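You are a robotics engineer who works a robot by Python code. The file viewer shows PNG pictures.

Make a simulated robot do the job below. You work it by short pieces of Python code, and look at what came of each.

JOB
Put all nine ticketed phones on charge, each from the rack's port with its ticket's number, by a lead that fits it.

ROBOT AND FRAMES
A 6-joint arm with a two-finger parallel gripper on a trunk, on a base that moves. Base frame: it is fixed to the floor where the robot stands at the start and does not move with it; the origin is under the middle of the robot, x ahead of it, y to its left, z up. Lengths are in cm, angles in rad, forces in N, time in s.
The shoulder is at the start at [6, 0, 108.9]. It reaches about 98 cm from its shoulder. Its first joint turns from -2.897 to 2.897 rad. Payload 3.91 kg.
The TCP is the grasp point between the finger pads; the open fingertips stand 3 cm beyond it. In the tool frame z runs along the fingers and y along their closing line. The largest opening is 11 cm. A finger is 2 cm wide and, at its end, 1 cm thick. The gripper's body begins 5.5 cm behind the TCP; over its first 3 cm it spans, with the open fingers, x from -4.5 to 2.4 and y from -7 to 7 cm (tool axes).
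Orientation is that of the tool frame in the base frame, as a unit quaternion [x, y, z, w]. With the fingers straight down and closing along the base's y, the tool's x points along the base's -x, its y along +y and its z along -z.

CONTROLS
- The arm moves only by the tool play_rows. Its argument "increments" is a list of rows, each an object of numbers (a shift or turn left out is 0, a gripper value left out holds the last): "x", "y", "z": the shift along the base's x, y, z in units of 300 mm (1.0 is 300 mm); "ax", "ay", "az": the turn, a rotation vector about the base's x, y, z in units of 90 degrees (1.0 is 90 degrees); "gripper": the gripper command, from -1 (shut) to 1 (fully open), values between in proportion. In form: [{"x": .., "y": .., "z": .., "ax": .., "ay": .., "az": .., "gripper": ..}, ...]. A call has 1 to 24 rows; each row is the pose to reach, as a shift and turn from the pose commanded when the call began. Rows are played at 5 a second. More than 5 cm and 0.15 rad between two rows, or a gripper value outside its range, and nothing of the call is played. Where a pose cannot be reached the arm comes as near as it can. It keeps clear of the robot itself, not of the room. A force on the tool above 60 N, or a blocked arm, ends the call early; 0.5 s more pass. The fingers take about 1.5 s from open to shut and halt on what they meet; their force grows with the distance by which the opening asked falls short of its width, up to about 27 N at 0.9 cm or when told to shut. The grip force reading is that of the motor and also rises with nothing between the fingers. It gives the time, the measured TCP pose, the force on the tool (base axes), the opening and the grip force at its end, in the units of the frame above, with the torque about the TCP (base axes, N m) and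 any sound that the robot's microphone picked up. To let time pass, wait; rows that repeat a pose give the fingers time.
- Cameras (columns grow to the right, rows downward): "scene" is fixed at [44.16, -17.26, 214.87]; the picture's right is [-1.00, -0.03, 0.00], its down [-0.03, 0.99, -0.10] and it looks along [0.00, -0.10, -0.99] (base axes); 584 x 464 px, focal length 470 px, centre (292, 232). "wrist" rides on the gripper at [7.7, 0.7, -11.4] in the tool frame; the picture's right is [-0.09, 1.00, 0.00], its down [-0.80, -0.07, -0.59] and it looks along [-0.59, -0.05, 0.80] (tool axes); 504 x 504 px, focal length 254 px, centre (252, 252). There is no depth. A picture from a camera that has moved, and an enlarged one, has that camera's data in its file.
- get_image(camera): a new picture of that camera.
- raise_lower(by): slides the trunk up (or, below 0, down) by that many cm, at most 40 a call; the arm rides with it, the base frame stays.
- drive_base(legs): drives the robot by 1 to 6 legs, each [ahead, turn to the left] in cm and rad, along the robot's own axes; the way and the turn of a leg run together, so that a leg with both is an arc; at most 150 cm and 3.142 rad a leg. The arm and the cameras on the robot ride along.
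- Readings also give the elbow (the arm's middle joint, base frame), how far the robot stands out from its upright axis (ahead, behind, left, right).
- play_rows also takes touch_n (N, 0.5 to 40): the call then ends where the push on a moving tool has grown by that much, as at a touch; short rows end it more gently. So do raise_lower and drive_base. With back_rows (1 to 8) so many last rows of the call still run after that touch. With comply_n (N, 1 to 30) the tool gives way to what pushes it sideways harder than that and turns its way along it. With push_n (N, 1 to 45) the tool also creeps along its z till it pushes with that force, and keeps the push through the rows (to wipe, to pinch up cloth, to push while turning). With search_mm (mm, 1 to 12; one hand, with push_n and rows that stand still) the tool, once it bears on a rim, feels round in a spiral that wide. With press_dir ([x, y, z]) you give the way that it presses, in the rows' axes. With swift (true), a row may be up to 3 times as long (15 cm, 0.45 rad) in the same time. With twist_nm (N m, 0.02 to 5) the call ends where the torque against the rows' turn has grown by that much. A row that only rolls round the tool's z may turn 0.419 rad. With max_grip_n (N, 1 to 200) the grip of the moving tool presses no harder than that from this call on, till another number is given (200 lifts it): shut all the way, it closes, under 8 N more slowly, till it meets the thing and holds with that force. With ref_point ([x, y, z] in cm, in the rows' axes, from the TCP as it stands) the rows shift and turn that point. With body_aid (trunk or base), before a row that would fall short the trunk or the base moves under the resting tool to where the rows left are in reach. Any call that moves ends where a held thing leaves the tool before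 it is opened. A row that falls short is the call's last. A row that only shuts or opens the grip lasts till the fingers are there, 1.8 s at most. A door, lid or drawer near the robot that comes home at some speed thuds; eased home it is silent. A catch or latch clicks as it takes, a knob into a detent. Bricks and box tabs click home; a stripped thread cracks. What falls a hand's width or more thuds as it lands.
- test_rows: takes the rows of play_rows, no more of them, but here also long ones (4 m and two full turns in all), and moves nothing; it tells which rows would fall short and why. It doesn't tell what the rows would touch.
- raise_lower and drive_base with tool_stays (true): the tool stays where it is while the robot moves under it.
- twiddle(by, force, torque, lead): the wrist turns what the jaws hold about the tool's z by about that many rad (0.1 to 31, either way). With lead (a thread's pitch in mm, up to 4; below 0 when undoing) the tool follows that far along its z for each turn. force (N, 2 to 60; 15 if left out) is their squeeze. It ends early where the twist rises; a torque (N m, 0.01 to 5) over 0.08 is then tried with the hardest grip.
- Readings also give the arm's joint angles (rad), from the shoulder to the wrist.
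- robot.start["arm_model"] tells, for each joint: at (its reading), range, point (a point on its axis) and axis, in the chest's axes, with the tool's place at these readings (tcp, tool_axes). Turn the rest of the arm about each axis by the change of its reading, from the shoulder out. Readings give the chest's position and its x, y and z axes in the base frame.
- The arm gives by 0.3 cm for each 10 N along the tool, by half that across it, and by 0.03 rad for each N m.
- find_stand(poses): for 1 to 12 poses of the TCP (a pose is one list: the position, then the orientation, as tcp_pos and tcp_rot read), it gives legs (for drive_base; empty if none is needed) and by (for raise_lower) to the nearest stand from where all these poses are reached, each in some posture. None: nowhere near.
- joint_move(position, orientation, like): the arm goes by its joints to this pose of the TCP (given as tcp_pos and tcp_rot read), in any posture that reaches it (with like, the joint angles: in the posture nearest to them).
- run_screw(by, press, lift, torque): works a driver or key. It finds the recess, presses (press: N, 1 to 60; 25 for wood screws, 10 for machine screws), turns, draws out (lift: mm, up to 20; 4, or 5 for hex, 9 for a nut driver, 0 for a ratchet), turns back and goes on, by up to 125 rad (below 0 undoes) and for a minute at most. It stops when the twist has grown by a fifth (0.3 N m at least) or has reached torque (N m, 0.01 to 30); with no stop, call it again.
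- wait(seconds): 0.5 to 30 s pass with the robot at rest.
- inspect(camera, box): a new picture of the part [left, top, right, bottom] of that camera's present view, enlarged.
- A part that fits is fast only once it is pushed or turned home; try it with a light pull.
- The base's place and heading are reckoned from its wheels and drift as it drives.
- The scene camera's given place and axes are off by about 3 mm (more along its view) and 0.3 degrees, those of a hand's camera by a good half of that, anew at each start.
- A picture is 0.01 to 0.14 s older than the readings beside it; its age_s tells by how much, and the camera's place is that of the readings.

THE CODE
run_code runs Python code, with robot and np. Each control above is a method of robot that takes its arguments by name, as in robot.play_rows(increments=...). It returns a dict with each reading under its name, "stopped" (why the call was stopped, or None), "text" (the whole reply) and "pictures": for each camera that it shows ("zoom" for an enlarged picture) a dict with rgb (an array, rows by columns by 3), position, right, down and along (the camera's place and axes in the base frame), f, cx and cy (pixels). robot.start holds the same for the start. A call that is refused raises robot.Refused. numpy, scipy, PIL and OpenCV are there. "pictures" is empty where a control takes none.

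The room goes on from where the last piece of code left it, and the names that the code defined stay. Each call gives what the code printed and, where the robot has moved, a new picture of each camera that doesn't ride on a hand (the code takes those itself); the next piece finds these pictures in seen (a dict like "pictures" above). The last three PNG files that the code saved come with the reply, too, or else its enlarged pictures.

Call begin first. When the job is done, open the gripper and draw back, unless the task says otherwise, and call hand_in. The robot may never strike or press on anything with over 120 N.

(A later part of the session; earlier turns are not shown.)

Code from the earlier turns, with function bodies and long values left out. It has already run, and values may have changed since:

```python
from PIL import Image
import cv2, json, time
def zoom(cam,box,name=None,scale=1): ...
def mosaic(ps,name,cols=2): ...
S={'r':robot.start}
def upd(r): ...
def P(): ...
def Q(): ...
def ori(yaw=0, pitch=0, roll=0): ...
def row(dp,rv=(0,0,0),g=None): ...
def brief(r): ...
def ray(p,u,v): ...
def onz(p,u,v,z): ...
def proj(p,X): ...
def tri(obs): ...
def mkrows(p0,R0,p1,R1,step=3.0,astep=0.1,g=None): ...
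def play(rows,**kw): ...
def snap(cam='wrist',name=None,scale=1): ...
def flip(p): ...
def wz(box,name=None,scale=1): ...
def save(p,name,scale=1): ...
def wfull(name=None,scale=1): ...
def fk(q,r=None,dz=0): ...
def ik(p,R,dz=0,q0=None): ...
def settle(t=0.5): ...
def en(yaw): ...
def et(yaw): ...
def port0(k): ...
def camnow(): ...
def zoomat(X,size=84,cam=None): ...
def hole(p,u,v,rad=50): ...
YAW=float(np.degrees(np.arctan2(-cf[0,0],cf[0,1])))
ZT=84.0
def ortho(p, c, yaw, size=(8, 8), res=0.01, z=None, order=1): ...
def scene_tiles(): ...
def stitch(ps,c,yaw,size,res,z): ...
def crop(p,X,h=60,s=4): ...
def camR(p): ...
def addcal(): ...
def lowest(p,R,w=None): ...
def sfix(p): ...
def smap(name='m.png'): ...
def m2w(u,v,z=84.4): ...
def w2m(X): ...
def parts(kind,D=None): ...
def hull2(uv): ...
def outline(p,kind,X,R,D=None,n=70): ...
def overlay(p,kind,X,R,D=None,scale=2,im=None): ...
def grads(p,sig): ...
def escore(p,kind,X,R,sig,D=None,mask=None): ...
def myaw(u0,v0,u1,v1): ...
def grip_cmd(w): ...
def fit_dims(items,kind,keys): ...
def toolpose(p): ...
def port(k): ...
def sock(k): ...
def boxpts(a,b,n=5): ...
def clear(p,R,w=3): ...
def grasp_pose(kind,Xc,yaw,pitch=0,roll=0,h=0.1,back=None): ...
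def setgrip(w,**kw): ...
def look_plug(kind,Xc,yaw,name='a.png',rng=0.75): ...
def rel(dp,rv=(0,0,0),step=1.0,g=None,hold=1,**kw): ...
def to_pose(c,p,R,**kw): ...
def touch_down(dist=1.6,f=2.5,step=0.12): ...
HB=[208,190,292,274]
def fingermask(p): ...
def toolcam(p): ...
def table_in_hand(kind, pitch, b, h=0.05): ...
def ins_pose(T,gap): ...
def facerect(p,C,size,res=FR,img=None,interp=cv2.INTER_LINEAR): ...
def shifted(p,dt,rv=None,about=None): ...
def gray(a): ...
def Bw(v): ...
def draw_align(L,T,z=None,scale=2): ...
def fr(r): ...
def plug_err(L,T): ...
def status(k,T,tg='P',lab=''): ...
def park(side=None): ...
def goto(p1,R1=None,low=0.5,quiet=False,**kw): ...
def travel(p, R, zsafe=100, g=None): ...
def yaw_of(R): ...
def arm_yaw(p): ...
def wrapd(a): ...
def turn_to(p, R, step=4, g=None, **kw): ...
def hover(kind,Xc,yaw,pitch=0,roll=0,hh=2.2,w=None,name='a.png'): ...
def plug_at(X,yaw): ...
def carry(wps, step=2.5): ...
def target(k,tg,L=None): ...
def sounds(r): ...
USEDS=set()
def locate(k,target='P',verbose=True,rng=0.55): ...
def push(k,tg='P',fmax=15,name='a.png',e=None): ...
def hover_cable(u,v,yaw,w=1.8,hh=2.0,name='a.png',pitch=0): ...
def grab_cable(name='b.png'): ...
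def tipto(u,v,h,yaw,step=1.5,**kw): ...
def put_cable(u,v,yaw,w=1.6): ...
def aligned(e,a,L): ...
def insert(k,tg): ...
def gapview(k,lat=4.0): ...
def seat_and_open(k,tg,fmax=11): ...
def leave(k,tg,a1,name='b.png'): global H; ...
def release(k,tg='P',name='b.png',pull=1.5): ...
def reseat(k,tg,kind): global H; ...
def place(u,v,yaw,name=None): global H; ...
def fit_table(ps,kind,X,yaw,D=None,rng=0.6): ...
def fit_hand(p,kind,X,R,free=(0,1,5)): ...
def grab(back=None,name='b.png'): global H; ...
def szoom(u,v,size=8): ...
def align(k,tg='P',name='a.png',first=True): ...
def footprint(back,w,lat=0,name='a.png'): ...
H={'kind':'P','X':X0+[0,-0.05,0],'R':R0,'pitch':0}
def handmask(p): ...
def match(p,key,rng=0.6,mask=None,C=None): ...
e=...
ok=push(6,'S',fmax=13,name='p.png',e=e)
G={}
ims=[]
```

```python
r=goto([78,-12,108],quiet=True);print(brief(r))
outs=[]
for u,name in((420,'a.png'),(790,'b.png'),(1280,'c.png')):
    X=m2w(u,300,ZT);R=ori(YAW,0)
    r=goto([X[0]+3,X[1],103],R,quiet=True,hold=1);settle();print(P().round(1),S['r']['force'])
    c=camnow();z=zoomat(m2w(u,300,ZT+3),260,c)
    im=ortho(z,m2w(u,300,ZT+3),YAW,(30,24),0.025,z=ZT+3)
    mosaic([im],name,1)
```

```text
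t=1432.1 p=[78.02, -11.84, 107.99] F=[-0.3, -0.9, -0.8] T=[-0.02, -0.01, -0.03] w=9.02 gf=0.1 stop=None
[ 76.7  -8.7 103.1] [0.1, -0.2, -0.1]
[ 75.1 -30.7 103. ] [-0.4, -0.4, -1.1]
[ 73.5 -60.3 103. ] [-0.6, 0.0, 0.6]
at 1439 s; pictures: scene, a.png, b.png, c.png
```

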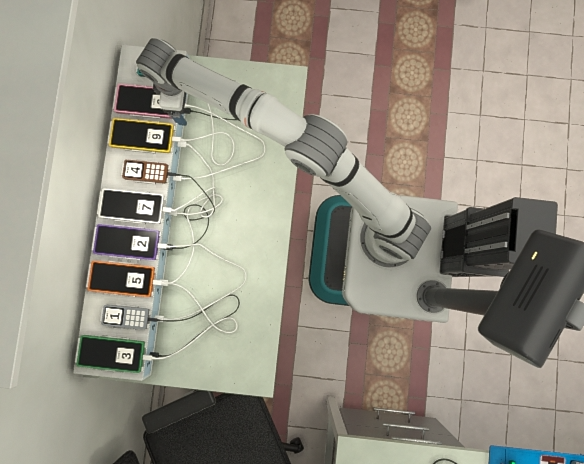

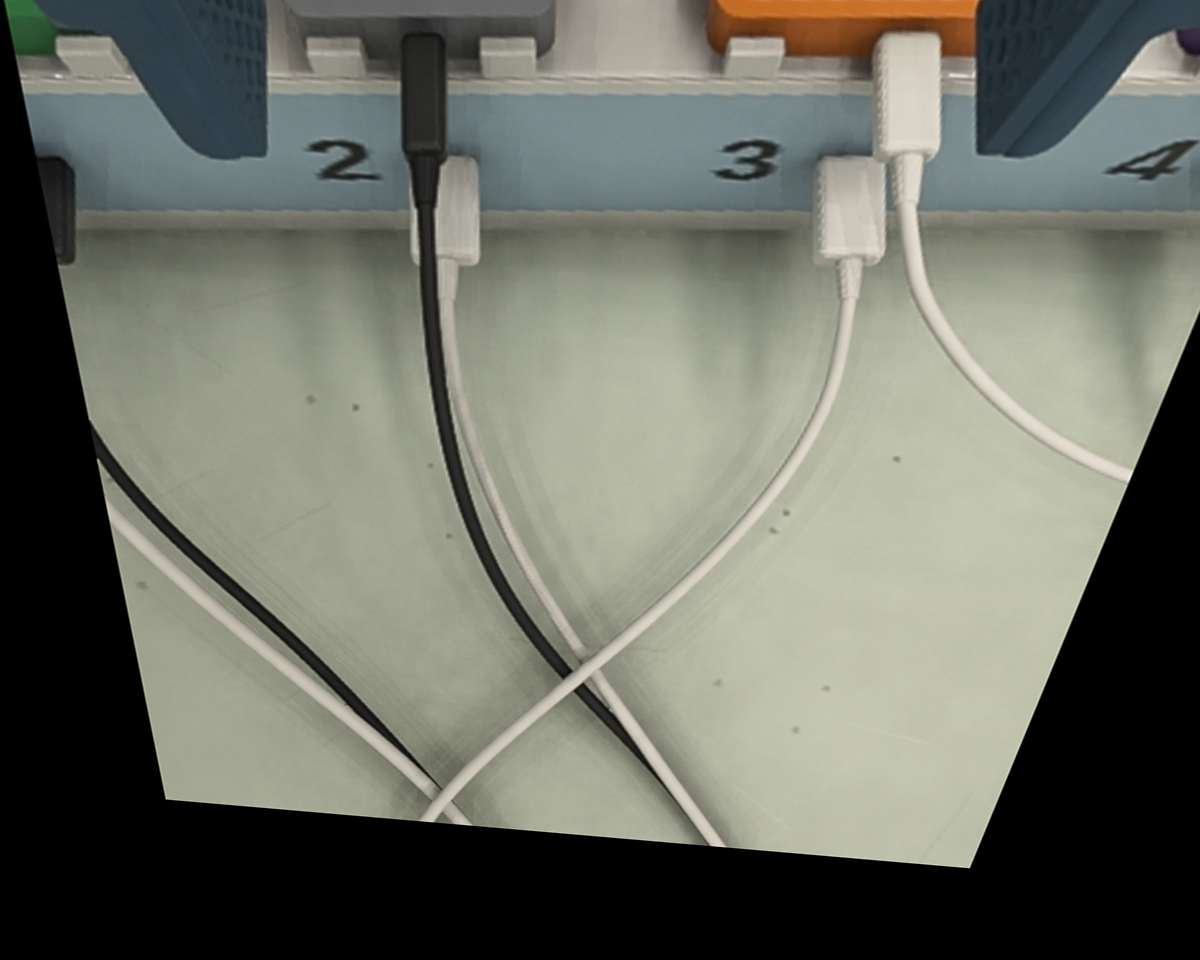

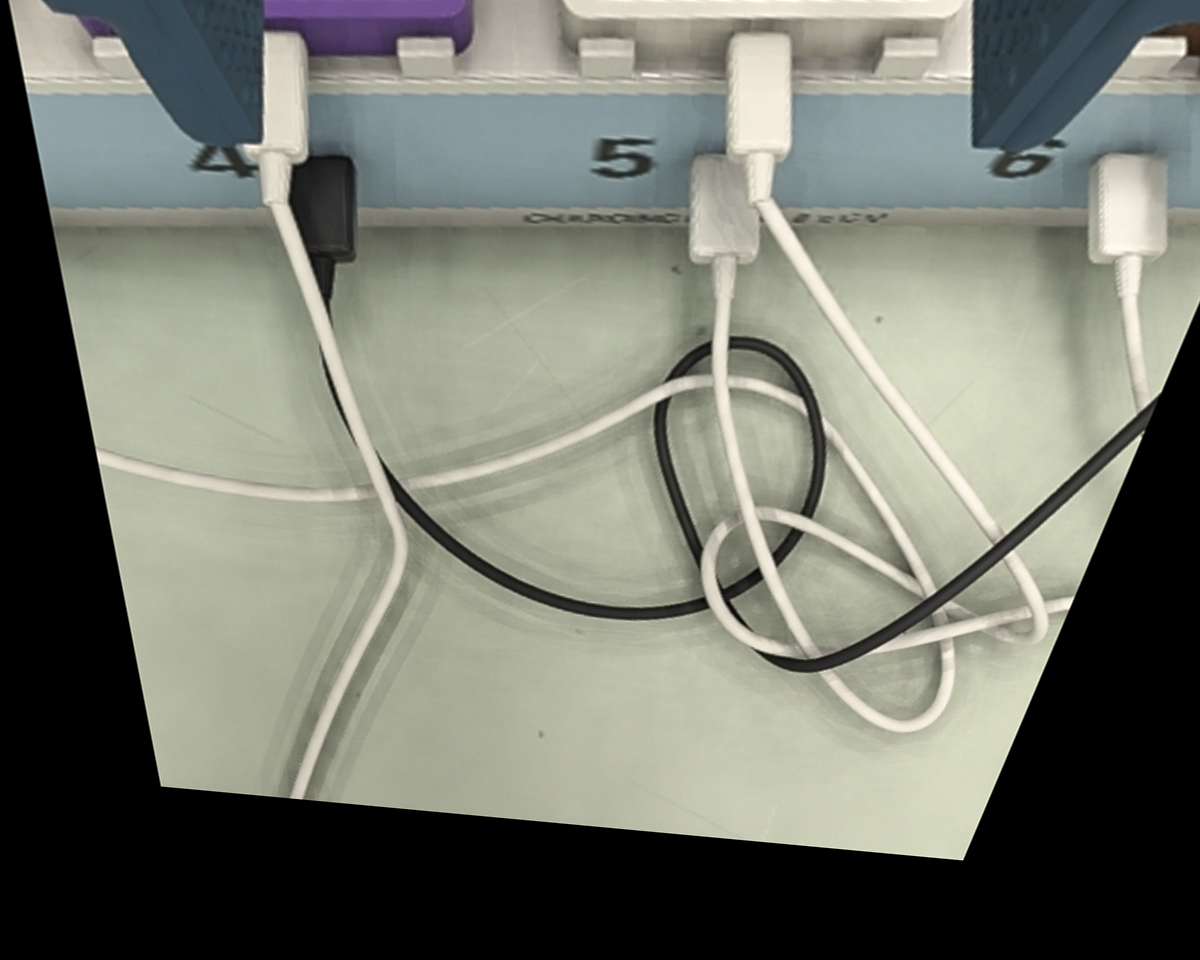

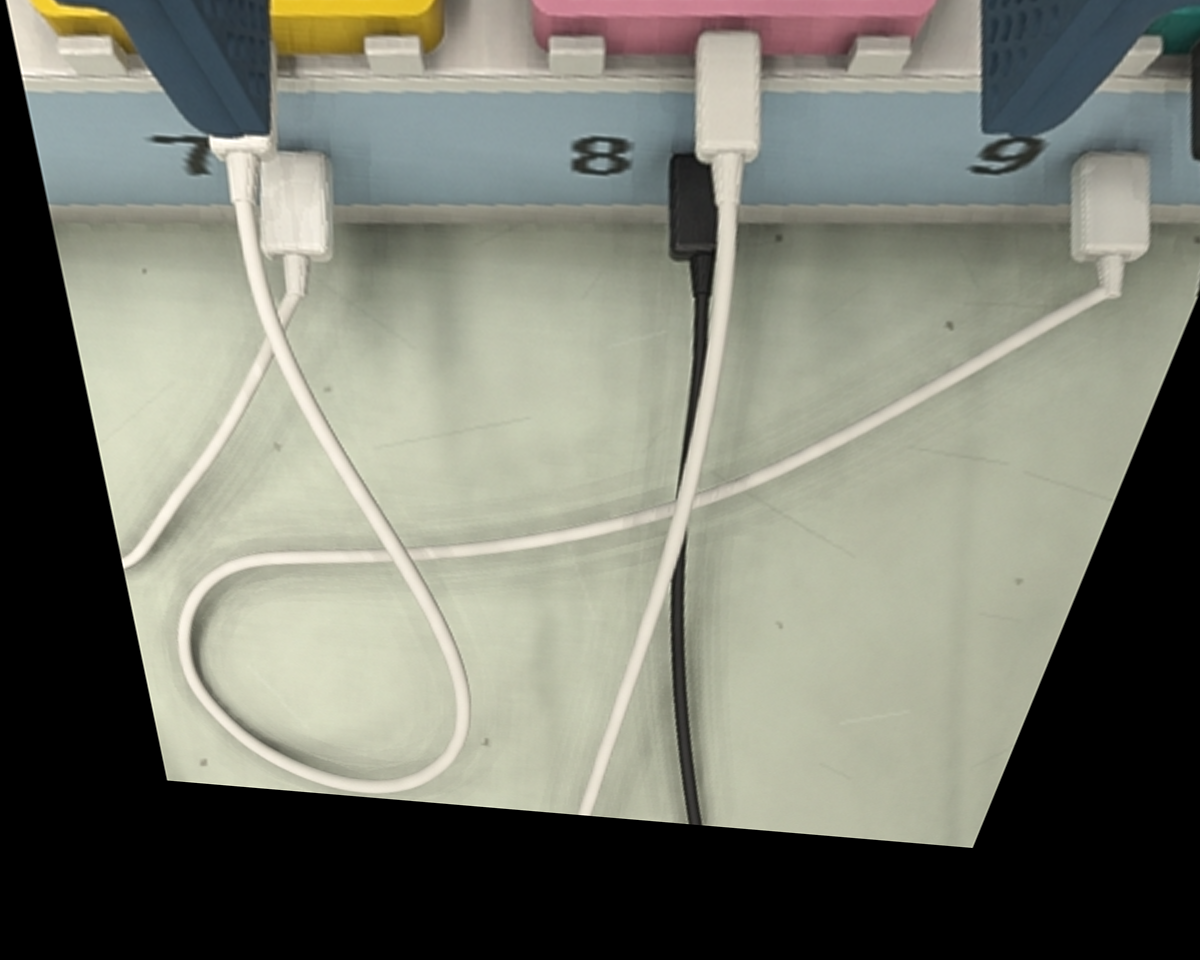

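```python
park();r=rel([0,0,0.5]);r=setgrip(11);r=robot.wait(seconds=3);print(r['text'])
z=robot.inspect(camera='scene',box=[20,35,360,405])['pictures']['zoom']['rgb']
Image.fromarray(np.ascontiguousarray(np.rot90(z,-1))).resize((1300,int(1300*z.shape[1]/z.shape[0]))).save('a.png')
smap('c.png')
```

```text
resid 0.85
time: 1446.6
tcp_pos: [33.36, -67.9, 108.54]
tcp_rot: [0.294, 0.956, 0.0, 0.0]
force: [0.9, 0.1, 0.8]
mean force: [0.18, -0.03, 0.04]
torque: [0.01, -0.05, -0.03]
grip_width: 10.99
gripper_force: 0.0
joint angles: [1.098, 0.031, 0.0, 1.862, 0.0, 1.248, -0.585]
elbow: [19.65, -33.87, 137.03]
trunk travel left (down, up): [-39.6, 21.4]
robot x, y, heading: [11.63, -29.42, -0.088]
stands out: [30.0, 26.0, 26.3, 43.4]
chest position: [11.74, -29.15, 97.15]
chest axes: [[0.9964, -0.0845, 0.0], [0.0845, 0.9964, 0.0], [0.0, 0.0, 1.0]]
at 1447 s; pictures: scene, a.png, c.png
```

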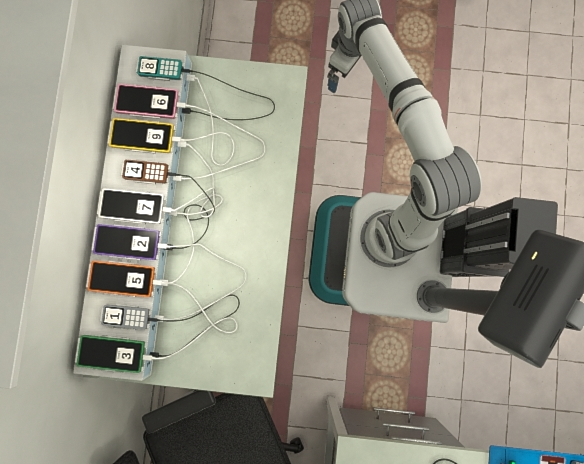

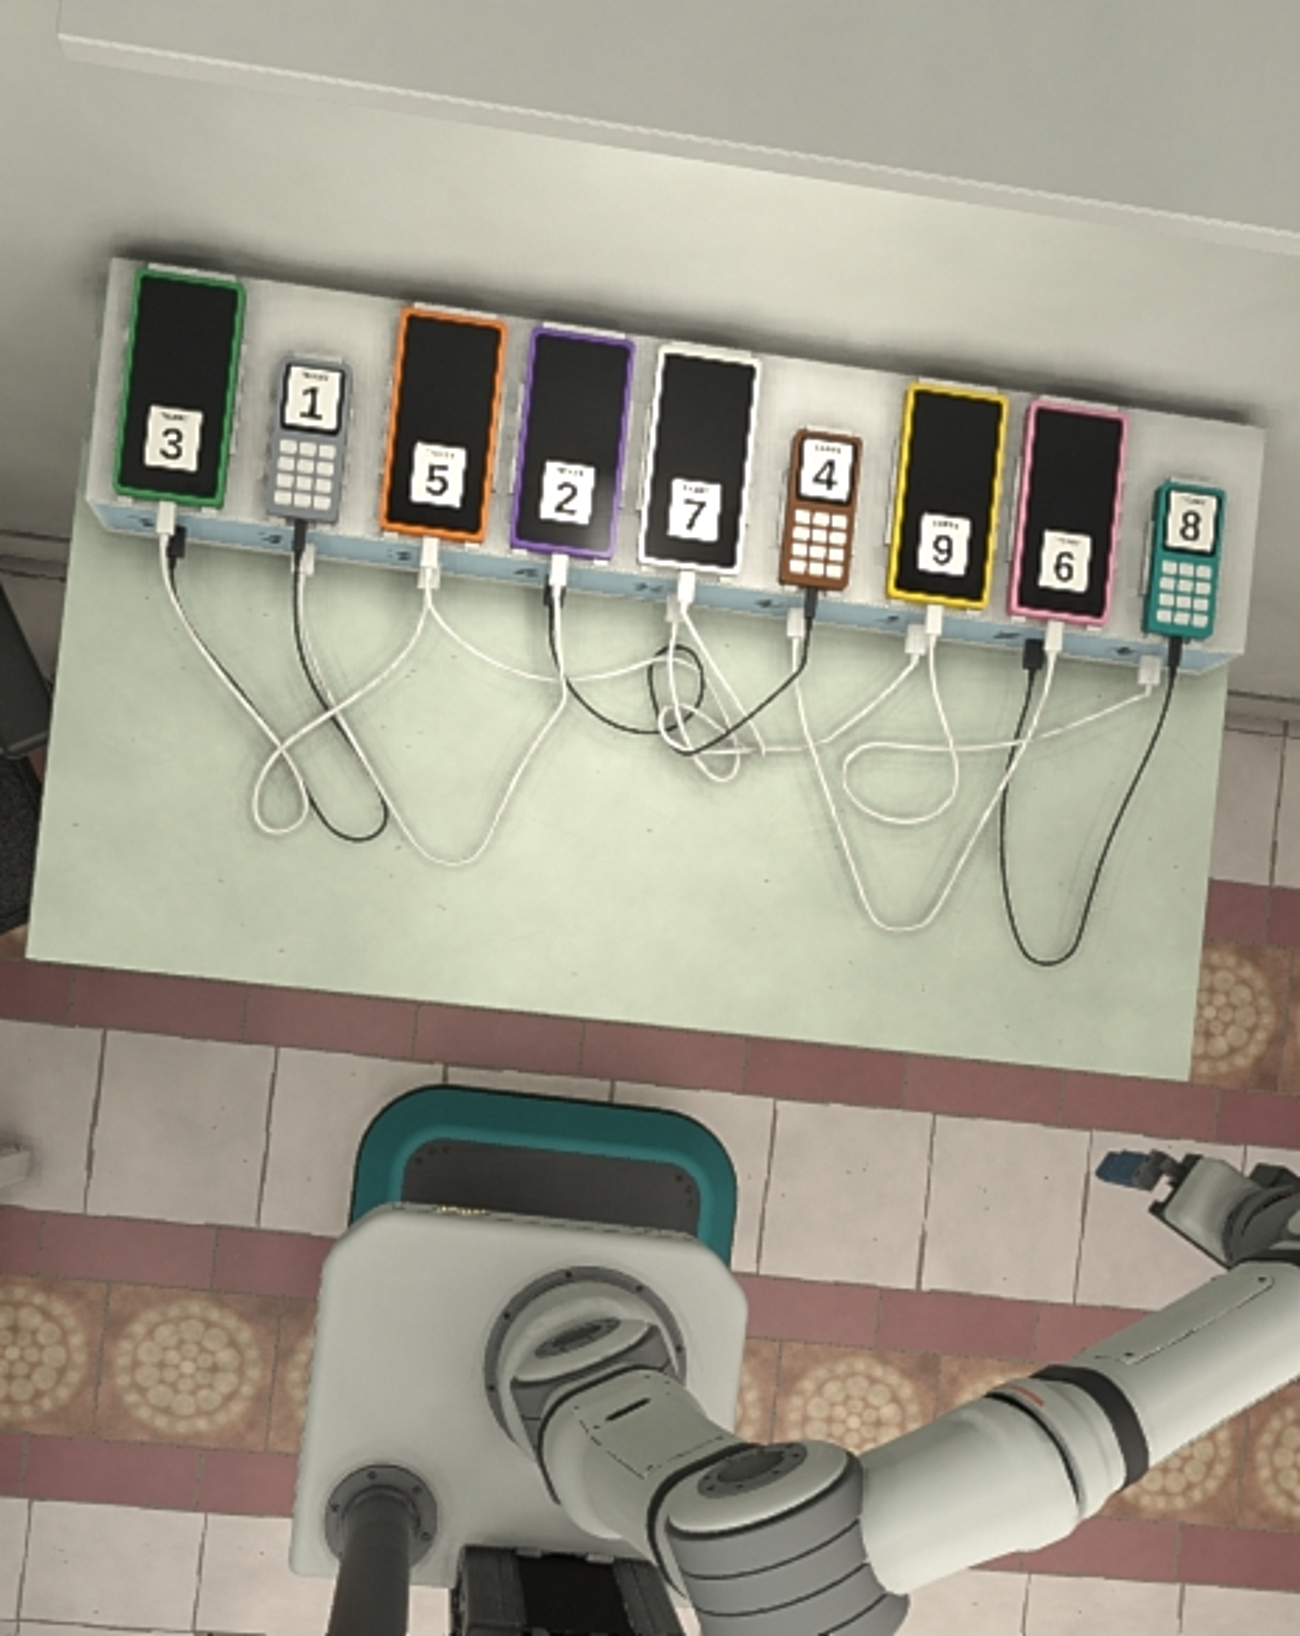

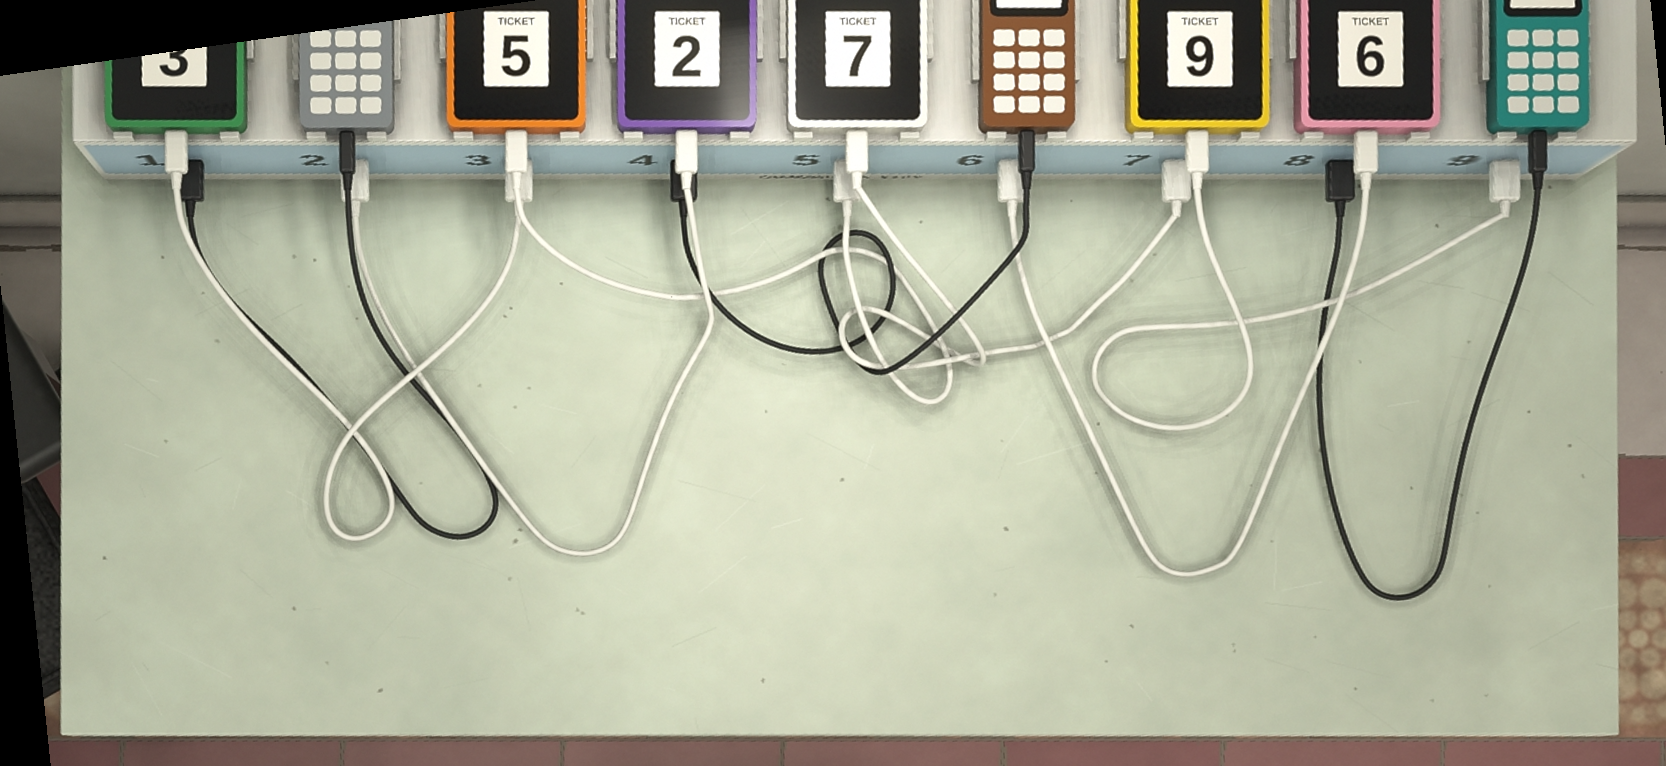

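Request:
hand_in()

```text
Handed in.
```

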